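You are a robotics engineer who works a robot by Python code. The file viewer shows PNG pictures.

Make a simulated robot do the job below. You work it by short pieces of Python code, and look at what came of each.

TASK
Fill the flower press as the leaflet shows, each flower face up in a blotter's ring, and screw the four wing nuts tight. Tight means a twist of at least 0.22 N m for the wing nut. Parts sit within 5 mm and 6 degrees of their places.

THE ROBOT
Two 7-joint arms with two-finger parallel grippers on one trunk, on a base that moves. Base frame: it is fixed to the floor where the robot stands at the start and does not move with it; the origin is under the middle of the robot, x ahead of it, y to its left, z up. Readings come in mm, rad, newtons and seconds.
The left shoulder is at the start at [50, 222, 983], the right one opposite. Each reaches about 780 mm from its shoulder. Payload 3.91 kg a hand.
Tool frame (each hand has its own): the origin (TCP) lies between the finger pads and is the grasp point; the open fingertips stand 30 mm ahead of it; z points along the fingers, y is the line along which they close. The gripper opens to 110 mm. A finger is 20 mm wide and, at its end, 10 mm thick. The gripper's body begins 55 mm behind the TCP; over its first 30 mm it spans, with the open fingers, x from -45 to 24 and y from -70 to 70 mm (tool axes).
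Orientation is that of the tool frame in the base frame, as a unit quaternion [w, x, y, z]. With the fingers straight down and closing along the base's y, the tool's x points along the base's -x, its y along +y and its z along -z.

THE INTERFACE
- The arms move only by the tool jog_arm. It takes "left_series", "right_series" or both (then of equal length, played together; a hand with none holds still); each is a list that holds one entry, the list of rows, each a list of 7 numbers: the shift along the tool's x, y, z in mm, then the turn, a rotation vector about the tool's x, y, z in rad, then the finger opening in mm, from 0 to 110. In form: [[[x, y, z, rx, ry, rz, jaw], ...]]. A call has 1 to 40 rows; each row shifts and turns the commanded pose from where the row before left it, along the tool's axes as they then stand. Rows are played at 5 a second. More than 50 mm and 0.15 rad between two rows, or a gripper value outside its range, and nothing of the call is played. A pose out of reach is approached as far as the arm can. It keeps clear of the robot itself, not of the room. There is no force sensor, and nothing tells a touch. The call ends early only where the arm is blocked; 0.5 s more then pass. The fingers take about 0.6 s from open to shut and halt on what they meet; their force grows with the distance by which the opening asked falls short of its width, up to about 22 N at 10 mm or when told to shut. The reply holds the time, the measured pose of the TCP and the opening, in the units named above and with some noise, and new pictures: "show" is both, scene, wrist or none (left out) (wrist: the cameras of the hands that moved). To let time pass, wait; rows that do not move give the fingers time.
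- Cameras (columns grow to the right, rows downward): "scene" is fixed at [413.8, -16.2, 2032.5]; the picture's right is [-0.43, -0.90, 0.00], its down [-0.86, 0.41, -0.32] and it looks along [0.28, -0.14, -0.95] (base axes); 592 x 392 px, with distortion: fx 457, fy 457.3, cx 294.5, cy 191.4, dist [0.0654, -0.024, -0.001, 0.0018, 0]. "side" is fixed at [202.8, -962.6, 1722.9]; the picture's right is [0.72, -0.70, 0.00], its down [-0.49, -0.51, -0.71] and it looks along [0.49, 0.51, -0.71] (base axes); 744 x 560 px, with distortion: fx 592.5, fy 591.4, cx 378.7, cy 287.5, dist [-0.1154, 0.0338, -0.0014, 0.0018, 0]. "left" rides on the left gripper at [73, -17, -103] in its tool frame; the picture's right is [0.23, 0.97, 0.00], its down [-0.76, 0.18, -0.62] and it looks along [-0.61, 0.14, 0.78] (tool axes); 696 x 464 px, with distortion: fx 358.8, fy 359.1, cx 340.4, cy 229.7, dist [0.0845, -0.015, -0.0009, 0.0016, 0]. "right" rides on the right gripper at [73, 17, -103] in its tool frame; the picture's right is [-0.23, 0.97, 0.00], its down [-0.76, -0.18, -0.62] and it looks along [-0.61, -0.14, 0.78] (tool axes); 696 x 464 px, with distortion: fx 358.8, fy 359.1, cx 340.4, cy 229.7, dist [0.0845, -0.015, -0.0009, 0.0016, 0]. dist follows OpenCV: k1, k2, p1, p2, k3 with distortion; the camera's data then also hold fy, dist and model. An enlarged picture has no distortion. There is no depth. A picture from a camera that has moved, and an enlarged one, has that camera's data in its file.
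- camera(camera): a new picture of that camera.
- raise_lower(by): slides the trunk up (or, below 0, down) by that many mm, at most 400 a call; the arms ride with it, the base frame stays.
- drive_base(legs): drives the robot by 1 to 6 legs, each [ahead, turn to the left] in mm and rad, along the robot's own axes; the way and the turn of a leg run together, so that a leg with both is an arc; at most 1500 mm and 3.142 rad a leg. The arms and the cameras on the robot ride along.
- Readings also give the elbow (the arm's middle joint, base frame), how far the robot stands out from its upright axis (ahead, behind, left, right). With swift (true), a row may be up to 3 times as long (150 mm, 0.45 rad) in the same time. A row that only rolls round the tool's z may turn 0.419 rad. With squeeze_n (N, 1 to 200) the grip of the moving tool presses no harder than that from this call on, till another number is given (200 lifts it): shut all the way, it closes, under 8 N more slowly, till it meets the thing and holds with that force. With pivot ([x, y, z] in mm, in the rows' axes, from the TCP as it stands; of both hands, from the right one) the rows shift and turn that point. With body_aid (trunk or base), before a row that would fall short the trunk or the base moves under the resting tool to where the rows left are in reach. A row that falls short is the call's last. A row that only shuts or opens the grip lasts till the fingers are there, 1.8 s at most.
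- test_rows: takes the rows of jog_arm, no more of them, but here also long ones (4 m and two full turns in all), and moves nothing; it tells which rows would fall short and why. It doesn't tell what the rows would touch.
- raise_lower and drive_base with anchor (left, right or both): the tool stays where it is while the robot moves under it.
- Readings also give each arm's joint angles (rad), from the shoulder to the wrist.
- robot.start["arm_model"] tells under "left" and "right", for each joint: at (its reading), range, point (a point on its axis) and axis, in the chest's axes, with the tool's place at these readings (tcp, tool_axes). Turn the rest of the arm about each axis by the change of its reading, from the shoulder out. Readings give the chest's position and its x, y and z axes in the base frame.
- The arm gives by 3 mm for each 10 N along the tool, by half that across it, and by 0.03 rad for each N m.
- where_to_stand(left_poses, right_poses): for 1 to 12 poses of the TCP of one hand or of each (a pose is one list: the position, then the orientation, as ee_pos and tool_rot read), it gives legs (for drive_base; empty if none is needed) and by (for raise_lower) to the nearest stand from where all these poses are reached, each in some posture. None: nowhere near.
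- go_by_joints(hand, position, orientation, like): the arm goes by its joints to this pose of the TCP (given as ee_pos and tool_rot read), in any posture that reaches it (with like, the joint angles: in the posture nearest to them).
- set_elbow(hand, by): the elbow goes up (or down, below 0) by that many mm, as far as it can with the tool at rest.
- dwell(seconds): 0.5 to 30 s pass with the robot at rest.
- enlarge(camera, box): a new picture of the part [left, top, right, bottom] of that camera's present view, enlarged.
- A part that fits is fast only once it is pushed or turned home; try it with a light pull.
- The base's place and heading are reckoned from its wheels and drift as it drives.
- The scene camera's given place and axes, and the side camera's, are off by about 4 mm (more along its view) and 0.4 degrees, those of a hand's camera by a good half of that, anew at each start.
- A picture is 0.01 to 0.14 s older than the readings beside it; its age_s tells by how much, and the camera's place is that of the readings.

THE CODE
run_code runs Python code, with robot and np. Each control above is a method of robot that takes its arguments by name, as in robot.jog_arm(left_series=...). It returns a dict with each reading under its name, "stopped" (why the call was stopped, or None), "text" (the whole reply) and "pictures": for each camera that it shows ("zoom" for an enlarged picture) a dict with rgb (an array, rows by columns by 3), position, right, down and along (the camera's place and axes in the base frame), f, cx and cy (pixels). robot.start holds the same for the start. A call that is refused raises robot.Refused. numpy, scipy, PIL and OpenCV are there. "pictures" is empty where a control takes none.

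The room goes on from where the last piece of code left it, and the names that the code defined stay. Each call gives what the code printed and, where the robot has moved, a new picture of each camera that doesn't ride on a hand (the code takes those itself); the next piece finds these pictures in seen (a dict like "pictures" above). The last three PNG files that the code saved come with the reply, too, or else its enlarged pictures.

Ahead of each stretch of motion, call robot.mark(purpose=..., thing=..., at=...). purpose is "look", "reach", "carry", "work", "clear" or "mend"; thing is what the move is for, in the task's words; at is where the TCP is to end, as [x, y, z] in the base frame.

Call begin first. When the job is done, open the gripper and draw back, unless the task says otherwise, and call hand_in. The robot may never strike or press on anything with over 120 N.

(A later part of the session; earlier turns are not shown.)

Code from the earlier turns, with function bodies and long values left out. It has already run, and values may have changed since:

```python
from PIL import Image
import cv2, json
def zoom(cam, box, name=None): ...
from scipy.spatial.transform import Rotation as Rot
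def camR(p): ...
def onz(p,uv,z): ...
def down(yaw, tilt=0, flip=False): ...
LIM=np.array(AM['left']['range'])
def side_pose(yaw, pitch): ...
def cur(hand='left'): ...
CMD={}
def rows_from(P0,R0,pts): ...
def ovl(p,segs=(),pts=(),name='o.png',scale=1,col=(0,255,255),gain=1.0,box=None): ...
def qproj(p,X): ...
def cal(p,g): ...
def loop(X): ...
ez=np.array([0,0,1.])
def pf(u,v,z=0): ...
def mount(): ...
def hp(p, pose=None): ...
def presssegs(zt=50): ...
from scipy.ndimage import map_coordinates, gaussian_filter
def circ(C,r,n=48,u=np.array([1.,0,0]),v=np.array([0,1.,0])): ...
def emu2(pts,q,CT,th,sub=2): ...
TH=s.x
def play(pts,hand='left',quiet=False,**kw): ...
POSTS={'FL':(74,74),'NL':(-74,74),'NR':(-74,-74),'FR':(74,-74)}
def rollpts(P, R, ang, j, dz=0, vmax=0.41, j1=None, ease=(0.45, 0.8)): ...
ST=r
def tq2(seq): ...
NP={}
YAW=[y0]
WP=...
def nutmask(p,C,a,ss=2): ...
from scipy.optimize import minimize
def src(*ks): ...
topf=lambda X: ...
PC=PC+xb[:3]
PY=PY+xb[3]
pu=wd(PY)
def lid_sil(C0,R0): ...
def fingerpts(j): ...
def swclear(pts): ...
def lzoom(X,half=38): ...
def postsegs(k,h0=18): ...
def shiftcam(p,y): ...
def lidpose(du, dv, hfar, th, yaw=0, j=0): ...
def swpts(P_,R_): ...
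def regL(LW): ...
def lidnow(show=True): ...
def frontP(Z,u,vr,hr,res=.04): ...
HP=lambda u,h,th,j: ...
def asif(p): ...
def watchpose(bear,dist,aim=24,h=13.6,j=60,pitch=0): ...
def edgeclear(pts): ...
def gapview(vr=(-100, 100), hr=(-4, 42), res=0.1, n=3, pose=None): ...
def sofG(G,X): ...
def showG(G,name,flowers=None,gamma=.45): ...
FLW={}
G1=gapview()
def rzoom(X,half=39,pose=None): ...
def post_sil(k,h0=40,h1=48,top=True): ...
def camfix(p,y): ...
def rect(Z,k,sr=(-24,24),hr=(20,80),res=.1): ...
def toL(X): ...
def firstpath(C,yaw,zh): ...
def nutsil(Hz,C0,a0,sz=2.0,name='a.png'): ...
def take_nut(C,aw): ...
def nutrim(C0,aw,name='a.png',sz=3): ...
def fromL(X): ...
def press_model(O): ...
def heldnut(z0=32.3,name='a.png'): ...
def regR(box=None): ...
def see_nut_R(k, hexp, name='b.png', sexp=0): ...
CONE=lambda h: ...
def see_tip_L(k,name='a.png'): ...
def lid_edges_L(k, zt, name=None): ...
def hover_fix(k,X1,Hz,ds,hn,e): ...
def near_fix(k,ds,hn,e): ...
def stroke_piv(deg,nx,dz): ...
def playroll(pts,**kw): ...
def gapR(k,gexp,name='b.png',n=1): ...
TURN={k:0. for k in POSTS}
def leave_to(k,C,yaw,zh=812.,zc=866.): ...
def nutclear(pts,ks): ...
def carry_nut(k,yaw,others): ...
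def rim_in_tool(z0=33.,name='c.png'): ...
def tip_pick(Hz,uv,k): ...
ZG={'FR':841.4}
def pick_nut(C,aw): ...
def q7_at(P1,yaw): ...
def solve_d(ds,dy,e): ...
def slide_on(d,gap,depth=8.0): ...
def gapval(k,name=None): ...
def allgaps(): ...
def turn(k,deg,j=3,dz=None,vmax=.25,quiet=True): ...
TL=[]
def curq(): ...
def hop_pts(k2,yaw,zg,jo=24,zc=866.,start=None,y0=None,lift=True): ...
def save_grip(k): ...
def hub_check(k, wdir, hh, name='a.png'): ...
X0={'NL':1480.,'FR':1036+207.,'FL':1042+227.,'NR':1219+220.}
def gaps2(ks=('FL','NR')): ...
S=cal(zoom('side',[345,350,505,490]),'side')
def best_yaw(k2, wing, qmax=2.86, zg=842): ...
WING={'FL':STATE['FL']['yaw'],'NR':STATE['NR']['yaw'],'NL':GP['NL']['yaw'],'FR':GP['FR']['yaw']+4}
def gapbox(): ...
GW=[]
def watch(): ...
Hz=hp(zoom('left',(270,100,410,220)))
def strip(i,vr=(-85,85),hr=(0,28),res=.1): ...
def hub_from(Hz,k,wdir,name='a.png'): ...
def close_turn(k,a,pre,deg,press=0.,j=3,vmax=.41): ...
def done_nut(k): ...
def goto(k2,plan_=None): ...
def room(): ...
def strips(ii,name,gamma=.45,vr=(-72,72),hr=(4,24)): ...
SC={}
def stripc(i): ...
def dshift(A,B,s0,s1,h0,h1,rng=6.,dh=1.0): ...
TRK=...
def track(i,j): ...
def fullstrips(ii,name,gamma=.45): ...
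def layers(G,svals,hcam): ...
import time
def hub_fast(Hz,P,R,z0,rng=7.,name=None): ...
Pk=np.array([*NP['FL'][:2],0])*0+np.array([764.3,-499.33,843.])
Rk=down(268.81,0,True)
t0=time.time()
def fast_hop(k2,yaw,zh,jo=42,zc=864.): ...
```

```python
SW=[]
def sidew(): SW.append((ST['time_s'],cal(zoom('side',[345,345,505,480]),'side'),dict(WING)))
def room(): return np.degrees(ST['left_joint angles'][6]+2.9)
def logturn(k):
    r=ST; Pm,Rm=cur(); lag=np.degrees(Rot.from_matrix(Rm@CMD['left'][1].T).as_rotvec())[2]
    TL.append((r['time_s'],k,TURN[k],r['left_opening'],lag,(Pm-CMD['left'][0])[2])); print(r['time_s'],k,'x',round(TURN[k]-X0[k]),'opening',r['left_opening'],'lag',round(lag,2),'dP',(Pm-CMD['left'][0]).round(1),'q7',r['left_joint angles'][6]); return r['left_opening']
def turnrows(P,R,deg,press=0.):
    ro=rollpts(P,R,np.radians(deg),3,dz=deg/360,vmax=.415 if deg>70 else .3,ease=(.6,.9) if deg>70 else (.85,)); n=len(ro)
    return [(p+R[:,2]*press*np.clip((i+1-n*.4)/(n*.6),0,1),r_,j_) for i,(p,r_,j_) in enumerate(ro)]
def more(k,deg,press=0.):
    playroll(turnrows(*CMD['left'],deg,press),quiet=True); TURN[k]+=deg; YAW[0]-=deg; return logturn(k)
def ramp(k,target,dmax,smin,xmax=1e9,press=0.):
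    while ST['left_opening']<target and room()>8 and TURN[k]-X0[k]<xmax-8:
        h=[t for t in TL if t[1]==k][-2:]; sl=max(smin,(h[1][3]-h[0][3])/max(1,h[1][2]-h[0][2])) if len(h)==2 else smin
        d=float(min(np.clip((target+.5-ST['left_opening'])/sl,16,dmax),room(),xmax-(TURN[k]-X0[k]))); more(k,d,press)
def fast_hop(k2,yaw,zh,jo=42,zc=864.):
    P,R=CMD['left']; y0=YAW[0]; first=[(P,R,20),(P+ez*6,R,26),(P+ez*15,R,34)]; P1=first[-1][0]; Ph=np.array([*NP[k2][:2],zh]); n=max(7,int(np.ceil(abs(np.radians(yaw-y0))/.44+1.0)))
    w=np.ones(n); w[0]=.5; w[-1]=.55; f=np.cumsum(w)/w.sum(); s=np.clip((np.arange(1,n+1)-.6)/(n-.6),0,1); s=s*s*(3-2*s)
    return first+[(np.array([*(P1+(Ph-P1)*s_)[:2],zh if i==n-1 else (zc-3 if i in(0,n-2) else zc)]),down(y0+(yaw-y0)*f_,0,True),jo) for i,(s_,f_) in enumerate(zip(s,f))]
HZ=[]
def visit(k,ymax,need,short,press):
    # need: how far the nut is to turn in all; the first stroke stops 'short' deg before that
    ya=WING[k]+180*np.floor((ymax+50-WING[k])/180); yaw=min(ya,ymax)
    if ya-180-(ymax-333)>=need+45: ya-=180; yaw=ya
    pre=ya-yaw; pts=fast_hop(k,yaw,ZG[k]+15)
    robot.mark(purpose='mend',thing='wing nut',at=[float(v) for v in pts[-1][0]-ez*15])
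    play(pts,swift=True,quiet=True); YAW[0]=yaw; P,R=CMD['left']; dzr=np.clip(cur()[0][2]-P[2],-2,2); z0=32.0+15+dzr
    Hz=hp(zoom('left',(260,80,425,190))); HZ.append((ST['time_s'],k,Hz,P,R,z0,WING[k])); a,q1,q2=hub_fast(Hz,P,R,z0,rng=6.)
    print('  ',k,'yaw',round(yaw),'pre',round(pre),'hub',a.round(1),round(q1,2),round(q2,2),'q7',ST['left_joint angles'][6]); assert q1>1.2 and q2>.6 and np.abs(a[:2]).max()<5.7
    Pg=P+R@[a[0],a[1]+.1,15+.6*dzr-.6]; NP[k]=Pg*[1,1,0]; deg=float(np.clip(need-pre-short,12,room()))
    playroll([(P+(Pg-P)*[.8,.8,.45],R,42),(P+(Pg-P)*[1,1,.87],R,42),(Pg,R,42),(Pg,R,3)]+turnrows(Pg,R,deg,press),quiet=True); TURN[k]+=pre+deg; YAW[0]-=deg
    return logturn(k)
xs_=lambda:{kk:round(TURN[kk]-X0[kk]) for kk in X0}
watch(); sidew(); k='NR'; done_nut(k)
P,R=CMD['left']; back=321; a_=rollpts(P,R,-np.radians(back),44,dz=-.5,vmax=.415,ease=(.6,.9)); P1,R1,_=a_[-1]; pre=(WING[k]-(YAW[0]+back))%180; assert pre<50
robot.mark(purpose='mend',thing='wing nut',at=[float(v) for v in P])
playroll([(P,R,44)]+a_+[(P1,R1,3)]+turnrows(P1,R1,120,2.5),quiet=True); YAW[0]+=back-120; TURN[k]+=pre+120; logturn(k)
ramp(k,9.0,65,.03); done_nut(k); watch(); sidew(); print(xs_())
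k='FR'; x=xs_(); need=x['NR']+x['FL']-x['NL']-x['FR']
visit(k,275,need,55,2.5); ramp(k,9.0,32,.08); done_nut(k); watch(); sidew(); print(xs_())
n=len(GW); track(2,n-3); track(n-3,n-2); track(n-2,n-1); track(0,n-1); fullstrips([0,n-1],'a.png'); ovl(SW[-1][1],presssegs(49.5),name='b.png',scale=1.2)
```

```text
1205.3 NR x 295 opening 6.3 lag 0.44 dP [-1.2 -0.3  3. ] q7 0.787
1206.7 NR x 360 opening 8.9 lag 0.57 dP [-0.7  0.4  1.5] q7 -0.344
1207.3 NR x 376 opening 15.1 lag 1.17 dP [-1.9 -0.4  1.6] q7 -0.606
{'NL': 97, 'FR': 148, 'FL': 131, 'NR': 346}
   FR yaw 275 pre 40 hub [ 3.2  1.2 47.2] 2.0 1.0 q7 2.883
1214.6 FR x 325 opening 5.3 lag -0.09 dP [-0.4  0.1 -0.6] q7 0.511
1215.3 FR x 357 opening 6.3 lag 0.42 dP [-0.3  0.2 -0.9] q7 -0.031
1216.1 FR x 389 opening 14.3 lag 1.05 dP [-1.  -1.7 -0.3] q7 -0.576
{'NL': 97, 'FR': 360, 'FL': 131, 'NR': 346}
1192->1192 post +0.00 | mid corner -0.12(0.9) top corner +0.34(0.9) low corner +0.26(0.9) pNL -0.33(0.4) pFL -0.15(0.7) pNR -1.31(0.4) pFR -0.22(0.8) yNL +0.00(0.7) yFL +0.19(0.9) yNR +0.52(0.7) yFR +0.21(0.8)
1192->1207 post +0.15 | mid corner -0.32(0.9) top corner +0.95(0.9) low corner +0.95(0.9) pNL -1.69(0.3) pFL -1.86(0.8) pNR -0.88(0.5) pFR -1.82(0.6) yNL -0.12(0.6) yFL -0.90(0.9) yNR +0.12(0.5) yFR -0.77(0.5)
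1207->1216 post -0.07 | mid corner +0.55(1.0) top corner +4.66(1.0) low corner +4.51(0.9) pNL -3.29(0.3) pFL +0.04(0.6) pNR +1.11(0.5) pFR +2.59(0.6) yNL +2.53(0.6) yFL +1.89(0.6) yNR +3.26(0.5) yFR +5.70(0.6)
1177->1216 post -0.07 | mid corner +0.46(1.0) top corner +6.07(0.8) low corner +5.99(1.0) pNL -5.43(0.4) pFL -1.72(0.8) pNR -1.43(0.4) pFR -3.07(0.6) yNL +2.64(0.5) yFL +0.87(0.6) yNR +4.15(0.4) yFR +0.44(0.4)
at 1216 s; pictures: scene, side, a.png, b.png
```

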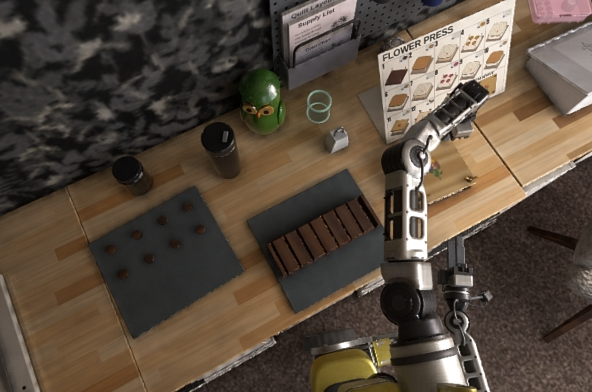

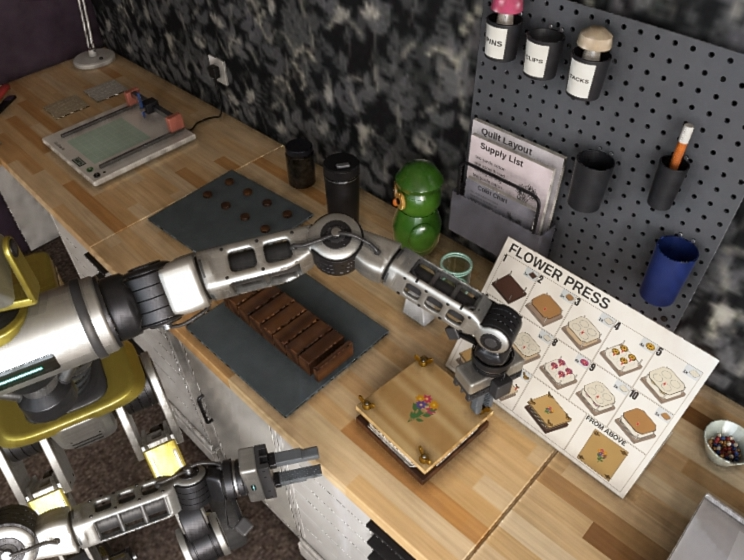

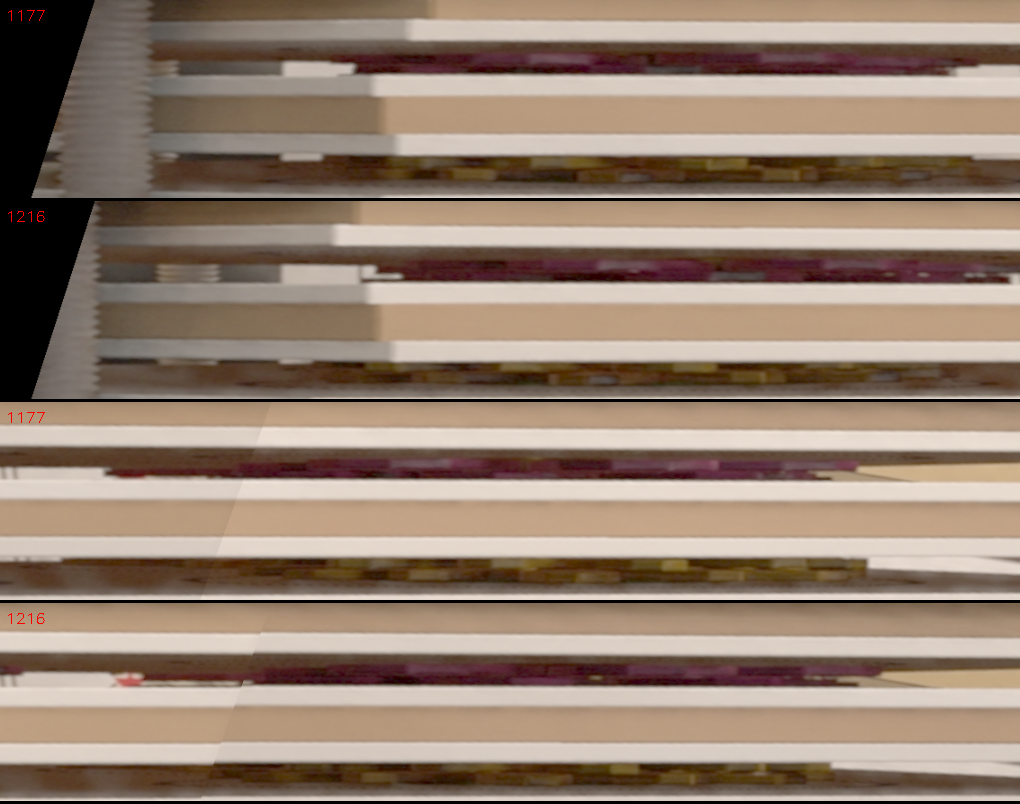

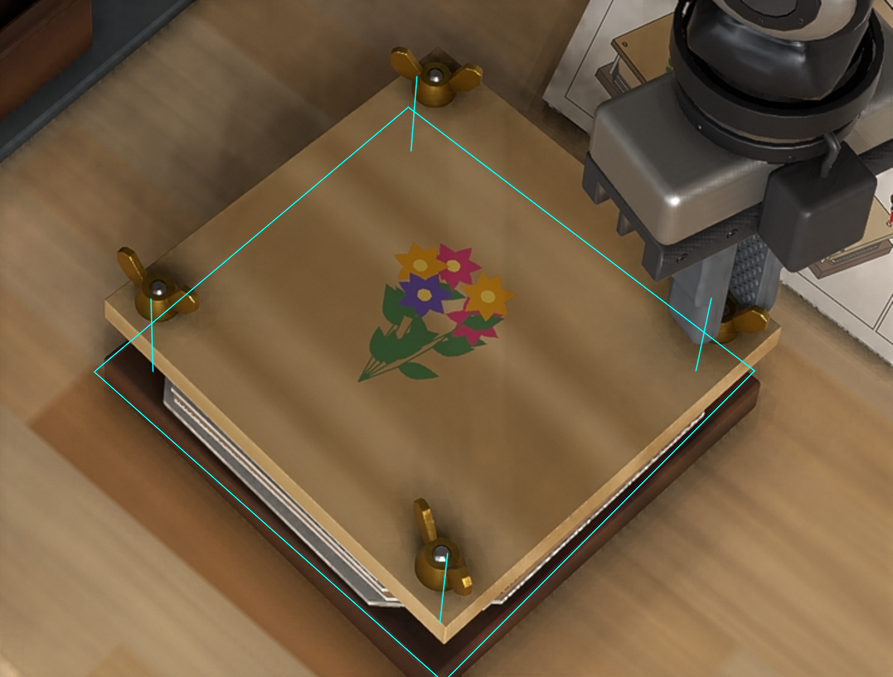

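```python
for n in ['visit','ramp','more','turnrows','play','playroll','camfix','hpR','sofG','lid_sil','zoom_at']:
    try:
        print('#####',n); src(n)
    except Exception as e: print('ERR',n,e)
print(NP,WP,WING,TURN,X0,ZG,YAW,PC,PY,FLW,TRK,[s[0] for s in SW],[g[0] for g in GW])
Image.fromarray(SW[-1][1]['rgb']).save('a.png');Image.fromarray(SW[-2][1]['rgb']).save('b.png')
showG(strip(len(GW)-1),'c.png',FLW)
```

```text
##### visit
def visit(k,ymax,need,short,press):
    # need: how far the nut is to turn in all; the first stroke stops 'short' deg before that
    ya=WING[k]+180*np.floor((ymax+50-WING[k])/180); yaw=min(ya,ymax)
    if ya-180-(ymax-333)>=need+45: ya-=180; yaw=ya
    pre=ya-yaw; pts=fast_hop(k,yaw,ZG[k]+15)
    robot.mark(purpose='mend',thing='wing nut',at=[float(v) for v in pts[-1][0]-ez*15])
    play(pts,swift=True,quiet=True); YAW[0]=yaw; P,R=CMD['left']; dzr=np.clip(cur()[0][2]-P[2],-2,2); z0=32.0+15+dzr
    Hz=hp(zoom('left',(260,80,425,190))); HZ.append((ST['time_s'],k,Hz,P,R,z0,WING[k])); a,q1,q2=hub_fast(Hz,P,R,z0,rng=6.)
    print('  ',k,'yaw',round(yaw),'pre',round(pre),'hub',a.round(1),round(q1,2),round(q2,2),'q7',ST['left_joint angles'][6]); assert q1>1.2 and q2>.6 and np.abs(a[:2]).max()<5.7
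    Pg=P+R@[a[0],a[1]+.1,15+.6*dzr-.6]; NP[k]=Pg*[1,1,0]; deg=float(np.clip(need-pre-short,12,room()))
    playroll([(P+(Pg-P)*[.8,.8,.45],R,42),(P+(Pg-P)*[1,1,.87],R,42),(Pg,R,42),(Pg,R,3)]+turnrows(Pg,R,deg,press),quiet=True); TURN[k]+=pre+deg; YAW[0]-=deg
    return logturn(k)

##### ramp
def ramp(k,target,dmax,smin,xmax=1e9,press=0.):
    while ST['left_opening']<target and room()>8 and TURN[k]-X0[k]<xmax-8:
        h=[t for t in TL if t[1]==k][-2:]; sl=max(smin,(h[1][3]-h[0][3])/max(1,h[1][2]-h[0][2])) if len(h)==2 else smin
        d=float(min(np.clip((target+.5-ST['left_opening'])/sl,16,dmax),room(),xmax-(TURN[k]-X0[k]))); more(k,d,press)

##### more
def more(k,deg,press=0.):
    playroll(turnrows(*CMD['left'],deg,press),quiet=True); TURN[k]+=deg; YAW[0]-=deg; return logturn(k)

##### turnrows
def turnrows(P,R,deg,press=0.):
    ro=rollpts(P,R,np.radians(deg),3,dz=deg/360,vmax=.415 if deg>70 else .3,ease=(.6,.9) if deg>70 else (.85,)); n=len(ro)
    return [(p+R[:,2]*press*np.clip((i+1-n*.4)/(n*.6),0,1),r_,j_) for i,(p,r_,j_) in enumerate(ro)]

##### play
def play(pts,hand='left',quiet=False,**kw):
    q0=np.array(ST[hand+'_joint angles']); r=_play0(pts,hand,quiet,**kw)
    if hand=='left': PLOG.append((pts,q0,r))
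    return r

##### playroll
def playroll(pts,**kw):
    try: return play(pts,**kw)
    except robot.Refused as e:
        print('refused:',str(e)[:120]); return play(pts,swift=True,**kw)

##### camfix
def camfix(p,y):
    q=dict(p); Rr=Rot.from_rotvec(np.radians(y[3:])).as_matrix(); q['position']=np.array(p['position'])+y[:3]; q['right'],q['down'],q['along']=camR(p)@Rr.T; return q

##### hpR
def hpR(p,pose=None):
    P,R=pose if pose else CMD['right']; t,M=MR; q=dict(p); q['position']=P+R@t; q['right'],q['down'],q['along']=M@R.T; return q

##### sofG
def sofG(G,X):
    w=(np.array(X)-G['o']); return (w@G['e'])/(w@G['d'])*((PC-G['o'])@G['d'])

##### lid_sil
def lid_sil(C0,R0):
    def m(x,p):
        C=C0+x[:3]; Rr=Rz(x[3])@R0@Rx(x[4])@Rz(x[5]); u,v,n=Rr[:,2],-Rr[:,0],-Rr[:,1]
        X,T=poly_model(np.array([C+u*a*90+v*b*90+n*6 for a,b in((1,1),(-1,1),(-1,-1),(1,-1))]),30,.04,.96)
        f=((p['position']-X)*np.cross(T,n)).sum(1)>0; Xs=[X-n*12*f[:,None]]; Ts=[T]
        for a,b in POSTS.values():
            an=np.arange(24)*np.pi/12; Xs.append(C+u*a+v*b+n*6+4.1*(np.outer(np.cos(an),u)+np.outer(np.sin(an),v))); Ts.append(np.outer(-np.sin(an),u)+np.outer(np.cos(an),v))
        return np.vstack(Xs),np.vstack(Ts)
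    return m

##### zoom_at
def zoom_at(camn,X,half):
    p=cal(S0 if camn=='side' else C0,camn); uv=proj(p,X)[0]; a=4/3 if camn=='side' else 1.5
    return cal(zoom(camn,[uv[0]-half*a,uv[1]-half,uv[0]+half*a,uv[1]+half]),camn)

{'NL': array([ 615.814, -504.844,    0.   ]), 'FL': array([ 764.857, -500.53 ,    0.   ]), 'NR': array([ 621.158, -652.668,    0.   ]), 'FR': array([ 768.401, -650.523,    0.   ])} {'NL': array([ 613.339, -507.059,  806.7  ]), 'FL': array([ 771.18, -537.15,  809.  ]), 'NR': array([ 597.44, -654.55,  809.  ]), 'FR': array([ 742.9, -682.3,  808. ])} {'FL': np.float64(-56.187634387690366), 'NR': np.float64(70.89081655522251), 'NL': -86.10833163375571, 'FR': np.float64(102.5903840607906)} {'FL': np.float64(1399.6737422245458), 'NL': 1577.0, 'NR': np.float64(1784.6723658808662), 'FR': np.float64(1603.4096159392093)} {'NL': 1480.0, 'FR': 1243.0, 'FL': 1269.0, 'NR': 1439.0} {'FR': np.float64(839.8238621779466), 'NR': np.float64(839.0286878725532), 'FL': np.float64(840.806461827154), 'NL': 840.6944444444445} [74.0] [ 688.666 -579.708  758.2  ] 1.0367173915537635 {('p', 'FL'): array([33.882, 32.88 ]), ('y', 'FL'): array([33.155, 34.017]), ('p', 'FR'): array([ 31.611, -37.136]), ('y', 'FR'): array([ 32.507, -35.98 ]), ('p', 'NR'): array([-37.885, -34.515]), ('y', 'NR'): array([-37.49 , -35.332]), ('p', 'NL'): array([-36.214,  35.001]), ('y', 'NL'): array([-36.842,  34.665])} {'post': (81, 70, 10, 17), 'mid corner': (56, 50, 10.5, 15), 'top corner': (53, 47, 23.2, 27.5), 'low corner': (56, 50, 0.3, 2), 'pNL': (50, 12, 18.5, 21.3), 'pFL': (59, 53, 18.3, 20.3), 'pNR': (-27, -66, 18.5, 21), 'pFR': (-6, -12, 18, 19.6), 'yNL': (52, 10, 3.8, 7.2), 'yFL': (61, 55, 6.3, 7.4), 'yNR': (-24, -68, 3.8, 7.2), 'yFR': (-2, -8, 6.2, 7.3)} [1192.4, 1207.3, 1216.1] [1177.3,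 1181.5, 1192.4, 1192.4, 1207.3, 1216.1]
at 1216 s; pictures: a.png, b.png, c.png
```

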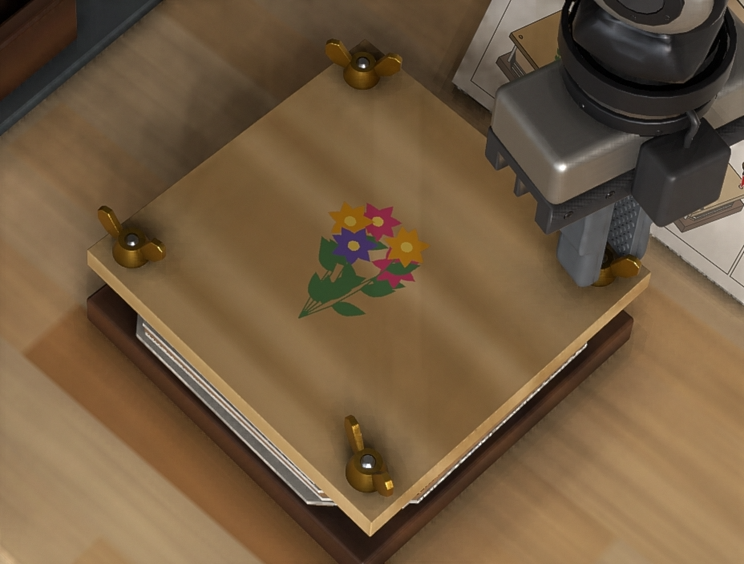

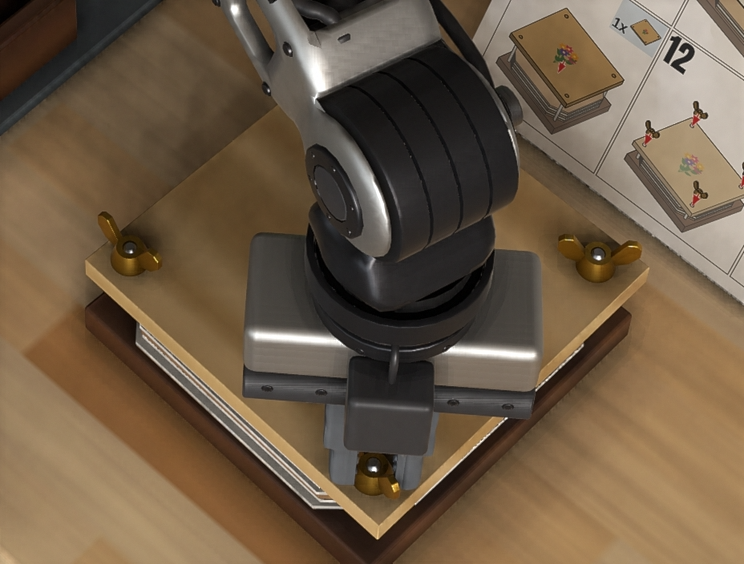

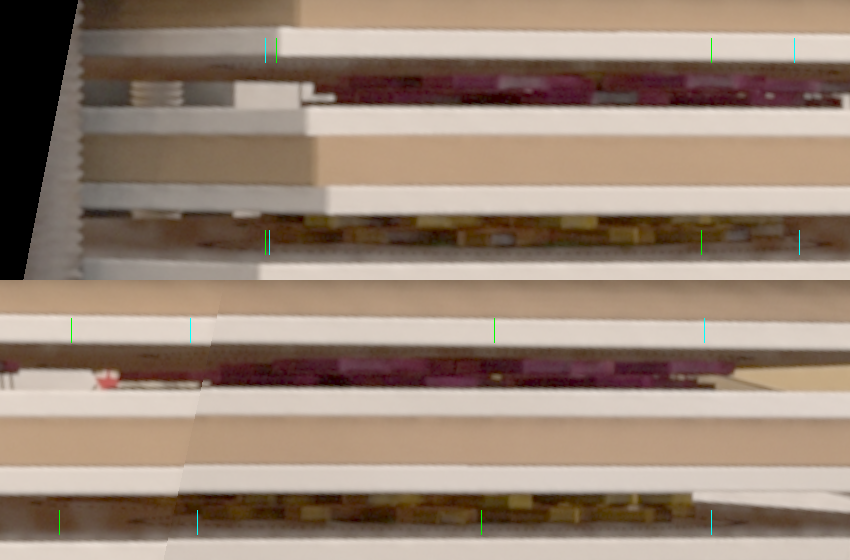

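```python
fullstrips([0,2,4,5],'a.png')
S=SW[-1][1]
for k,uv in dict(NL=(131.5,241),FL=(362.5,63.5),NR=(368,462)).items():
    X=onz(S,uv,PC[2]+49.5); print(k,X.round(1),toL(X).round(1),NP[k].round(1))
S2=SW[-2][1]
for k,uv in dict(NL=(128,249),FR=(597,254),NR=(373,466)).items():
    X=onz(S2,uv,PC[2]+49.5); print(k,X.round(1),toL(X).round(1),NP[k].round(1))
S1=SW[-3][1]; Image.fromarray(S1['rgb']).save('b.png')
print(POSTS); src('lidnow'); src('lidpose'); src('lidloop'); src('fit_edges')
for t in TL[-16:]: print(t)
```

```text
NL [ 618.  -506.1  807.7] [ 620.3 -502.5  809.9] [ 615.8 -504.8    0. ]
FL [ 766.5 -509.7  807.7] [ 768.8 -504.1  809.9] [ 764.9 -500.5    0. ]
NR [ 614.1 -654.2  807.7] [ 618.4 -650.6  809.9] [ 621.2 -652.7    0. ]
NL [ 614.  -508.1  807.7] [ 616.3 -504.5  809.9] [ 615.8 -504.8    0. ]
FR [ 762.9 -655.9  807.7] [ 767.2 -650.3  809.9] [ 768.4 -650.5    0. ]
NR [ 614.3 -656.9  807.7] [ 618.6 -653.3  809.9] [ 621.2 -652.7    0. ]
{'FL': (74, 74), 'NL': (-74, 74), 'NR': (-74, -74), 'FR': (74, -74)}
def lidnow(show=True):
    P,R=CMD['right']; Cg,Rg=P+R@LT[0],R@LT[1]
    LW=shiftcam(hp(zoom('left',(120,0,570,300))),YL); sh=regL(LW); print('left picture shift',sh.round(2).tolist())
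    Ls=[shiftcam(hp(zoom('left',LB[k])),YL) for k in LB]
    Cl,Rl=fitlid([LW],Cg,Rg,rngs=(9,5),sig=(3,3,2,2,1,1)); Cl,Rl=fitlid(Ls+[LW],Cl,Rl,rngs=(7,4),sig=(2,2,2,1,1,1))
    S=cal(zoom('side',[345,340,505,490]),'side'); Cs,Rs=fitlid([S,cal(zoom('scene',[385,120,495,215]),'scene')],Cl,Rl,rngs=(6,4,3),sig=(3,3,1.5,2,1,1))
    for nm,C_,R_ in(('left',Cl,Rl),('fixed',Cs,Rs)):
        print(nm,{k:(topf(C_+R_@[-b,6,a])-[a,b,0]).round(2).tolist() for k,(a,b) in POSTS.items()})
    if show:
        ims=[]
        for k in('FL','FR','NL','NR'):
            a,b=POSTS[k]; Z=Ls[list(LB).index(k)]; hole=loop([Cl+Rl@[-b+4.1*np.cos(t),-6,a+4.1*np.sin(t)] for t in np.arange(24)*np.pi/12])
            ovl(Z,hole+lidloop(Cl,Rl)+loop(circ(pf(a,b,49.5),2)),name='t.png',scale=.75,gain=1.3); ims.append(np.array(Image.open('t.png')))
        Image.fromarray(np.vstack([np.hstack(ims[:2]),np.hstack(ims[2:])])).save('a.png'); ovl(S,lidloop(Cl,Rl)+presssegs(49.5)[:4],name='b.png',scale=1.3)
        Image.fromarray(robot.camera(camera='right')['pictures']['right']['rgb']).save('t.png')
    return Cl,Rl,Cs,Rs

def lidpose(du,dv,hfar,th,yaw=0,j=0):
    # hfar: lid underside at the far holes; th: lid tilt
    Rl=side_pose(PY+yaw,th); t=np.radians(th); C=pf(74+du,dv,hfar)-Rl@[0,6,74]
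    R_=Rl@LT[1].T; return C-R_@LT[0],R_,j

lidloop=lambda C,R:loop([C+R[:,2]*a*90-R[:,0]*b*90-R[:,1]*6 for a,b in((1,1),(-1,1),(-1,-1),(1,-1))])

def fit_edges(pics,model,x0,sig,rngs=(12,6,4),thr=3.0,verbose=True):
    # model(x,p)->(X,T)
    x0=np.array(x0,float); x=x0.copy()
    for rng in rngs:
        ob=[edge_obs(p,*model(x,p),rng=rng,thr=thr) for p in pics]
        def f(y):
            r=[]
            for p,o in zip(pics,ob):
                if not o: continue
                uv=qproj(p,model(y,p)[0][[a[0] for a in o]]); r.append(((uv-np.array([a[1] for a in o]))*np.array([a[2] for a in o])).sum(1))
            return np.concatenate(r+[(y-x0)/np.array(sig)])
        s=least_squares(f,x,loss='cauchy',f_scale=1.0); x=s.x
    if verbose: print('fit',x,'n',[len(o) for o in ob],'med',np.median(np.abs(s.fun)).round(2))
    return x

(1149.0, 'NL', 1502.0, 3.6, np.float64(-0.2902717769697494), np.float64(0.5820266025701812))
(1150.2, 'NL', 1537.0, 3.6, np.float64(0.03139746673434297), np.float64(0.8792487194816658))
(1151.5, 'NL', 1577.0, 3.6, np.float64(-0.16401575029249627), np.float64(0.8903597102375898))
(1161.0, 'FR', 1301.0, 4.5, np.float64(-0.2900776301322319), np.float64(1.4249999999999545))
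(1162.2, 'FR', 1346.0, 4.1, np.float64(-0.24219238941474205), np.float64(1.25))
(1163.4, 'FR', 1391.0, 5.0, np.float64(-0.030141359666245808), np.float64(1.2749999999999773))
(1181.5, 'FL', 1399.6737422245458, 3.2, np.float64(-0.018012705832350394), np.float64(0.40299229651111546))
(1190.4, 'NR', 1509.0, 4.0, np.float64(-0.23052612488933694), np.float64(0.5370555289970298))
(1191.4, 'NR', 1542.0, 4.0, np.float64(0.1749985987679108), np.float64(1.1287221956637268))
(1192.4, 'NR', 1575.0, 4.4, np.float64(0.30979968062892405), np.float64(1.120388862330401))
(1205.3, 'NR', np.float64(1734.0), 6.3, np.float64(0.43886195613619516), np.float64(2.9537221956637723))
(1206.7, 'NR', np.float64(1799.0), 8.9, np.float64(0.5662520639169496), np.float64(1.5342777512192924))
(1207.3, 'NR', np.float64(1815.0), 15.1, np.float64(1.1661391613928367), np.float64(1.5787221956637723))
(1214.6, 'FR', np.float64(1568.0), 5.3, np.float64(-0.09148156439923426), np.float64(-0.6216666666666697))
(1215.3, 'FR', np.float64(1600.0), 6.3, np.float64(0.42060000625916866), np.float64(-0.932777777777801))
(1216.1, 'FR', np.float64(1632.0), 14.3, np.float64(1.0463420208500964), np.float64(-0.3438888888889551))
at 1216 s; pictures: a.png, b.png
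```

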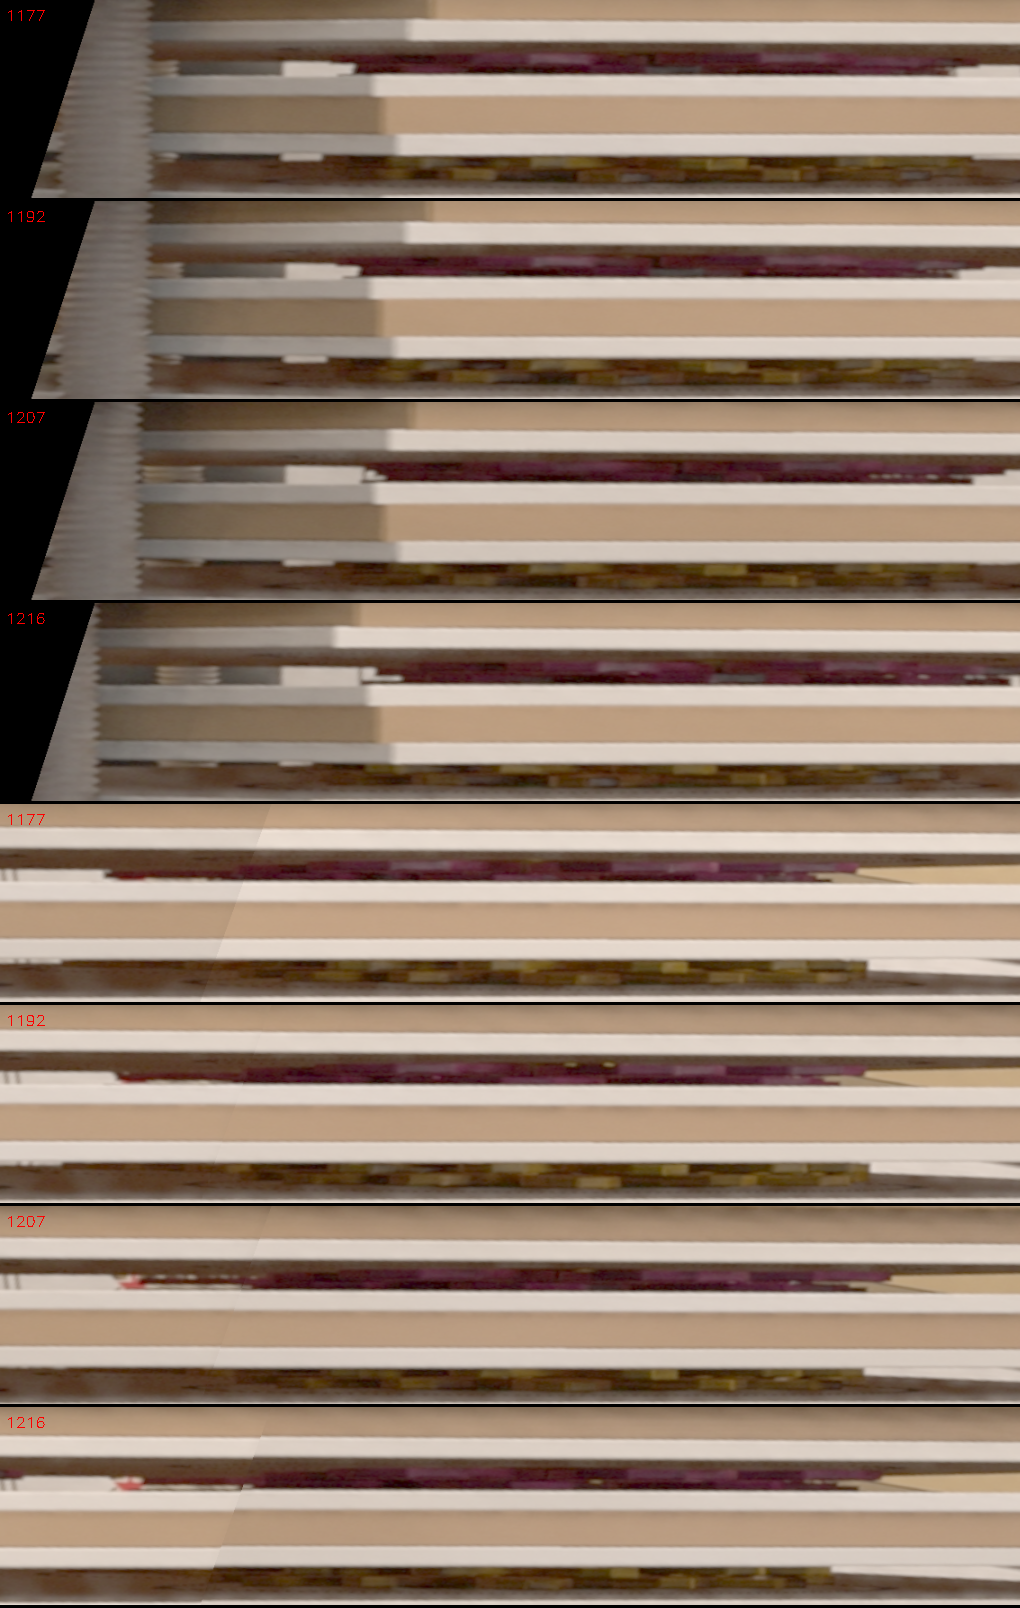

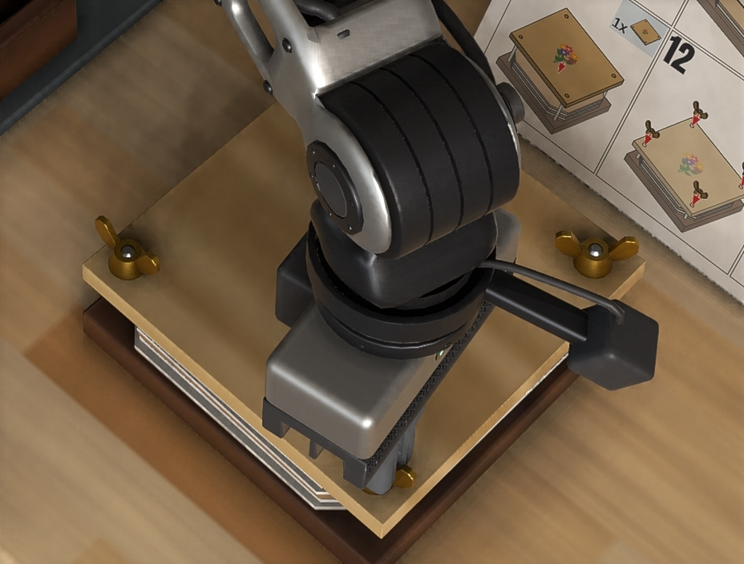

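```python
def lidfit2(S,x0=(0,0,0)):
    C0_=pf(0,0,33.5); R0=side_pose(PY,0)
    m=lid_sil(C0_,R0); x=np.array([x0[0],x0[1],0,x0[2],0,0.])
    return m,x
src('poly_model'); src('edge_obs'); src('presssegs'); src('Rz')
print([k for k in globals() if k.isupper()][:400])
print(RING if 'RING' in globals() else None)
Image.fromarray(np.array(Image.fromarray(SW[-1][1]['rgb'][290:560,80:420]).resize((1360,1080),Image.BICUBIC))).save('a.png')
Image.fromarray(np.array(Image.fromarray(SW[-3][1]['rgb'][290:560,80:420]).resize((1360,1080),Image.BICUBIC))).save('b.png')
Image.fromarray(np.array(Image.fromarray(SW[-1][1]['rgb'][290:560,340:680]).resize((1360,1080),Image.BICUBIC))).save('c.png')
```

```text
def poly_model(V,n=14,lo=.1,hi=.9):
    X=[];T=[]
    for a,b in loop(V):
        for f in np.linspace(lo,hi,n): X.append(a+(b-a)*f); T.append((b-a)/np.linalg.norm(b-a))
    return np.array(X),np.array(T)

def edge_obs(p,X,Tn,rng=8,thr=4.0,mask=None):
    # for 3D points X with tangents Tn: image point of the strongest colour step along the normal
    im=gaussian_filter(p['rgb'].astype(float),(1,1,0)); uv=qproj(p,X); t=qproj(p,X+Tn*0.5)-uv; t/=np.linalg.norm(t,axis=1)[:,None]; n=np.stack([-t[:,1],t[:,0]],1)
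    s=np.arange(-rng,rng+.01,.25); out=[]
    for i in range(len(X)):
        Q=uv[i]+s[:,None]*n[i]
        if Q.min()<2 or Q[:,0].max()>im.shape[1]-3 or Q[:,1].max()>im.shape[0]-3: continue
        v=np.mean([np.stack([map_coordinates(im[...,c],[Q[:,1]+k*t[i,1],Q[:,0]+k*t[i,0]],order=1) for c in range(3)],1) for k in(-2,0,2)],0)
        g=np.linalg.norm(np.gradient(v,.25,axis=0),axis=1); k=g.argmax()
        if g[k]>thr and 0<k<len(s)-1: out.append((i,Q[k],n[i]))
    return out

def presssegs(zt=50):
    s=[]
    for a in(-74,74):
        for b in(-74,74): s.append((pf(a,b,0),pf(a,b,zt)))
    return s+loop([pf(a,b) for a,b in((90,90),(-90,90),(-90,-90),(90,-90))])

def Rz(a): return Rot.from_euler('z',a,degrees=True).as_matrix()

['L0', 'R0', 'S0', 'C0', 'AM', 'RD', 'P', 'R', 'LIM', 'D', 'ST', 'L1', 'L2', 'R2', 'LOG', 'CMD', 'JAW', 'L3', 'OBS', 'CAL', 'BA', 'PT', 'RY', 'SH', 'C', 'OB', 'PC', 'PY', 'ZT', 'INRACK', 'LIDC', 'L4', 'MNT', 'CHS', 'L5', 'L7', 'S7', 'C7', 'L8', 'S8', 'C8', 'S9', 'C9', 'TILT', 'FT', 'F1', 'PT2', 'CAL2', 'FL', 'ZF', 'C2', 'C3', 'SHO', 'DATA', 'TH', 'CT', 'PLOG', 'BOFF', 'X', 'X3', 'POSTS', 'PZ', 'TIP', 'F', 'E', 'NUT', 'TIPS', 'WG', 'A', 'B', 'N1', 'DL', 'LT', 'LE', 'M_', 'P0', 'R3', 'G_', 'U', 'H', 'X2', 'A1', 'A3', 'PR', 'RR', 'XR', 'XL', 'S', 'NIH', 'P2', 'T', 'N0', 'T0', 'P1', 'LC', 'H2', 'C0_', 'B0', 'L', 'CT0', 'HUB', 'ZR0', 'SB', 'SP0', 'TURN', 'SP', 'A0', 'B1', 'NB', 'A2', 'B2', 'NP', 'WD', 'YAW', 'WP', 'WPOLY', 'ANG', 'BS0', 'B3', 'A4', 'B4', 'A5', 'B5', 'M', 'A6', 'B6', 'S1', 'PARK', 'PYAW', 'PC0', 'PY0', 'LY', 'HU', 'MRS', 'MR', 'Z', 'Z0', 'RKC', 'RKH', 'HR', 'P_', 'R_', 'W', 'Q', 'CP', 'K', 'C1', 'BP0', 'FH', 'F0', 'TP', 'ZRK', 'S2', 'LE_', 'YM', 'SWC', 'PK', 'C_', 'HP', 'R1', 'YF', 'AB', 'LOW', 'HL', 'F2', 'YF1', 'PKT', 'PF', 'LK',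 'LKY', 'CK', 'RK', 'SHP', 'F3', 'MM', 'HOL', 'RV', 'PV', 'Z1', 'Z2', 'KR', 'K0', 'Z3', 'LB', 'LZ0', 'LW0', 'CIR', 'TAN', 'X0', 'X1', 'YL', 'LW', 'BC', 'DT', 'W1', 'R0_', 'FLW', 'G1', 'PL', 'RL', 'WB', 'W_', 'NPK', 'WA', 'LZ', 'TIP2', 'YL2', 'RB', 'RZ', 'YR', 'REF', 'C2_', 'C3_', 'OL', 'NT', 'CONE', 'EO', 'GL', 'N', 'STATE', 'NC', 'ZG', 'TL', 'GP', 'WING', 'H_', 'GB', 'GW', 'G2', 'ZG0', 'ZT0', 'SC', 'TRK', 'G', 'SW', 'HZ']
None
at 1216 s; pictures: a.png, b.png, c.png
```

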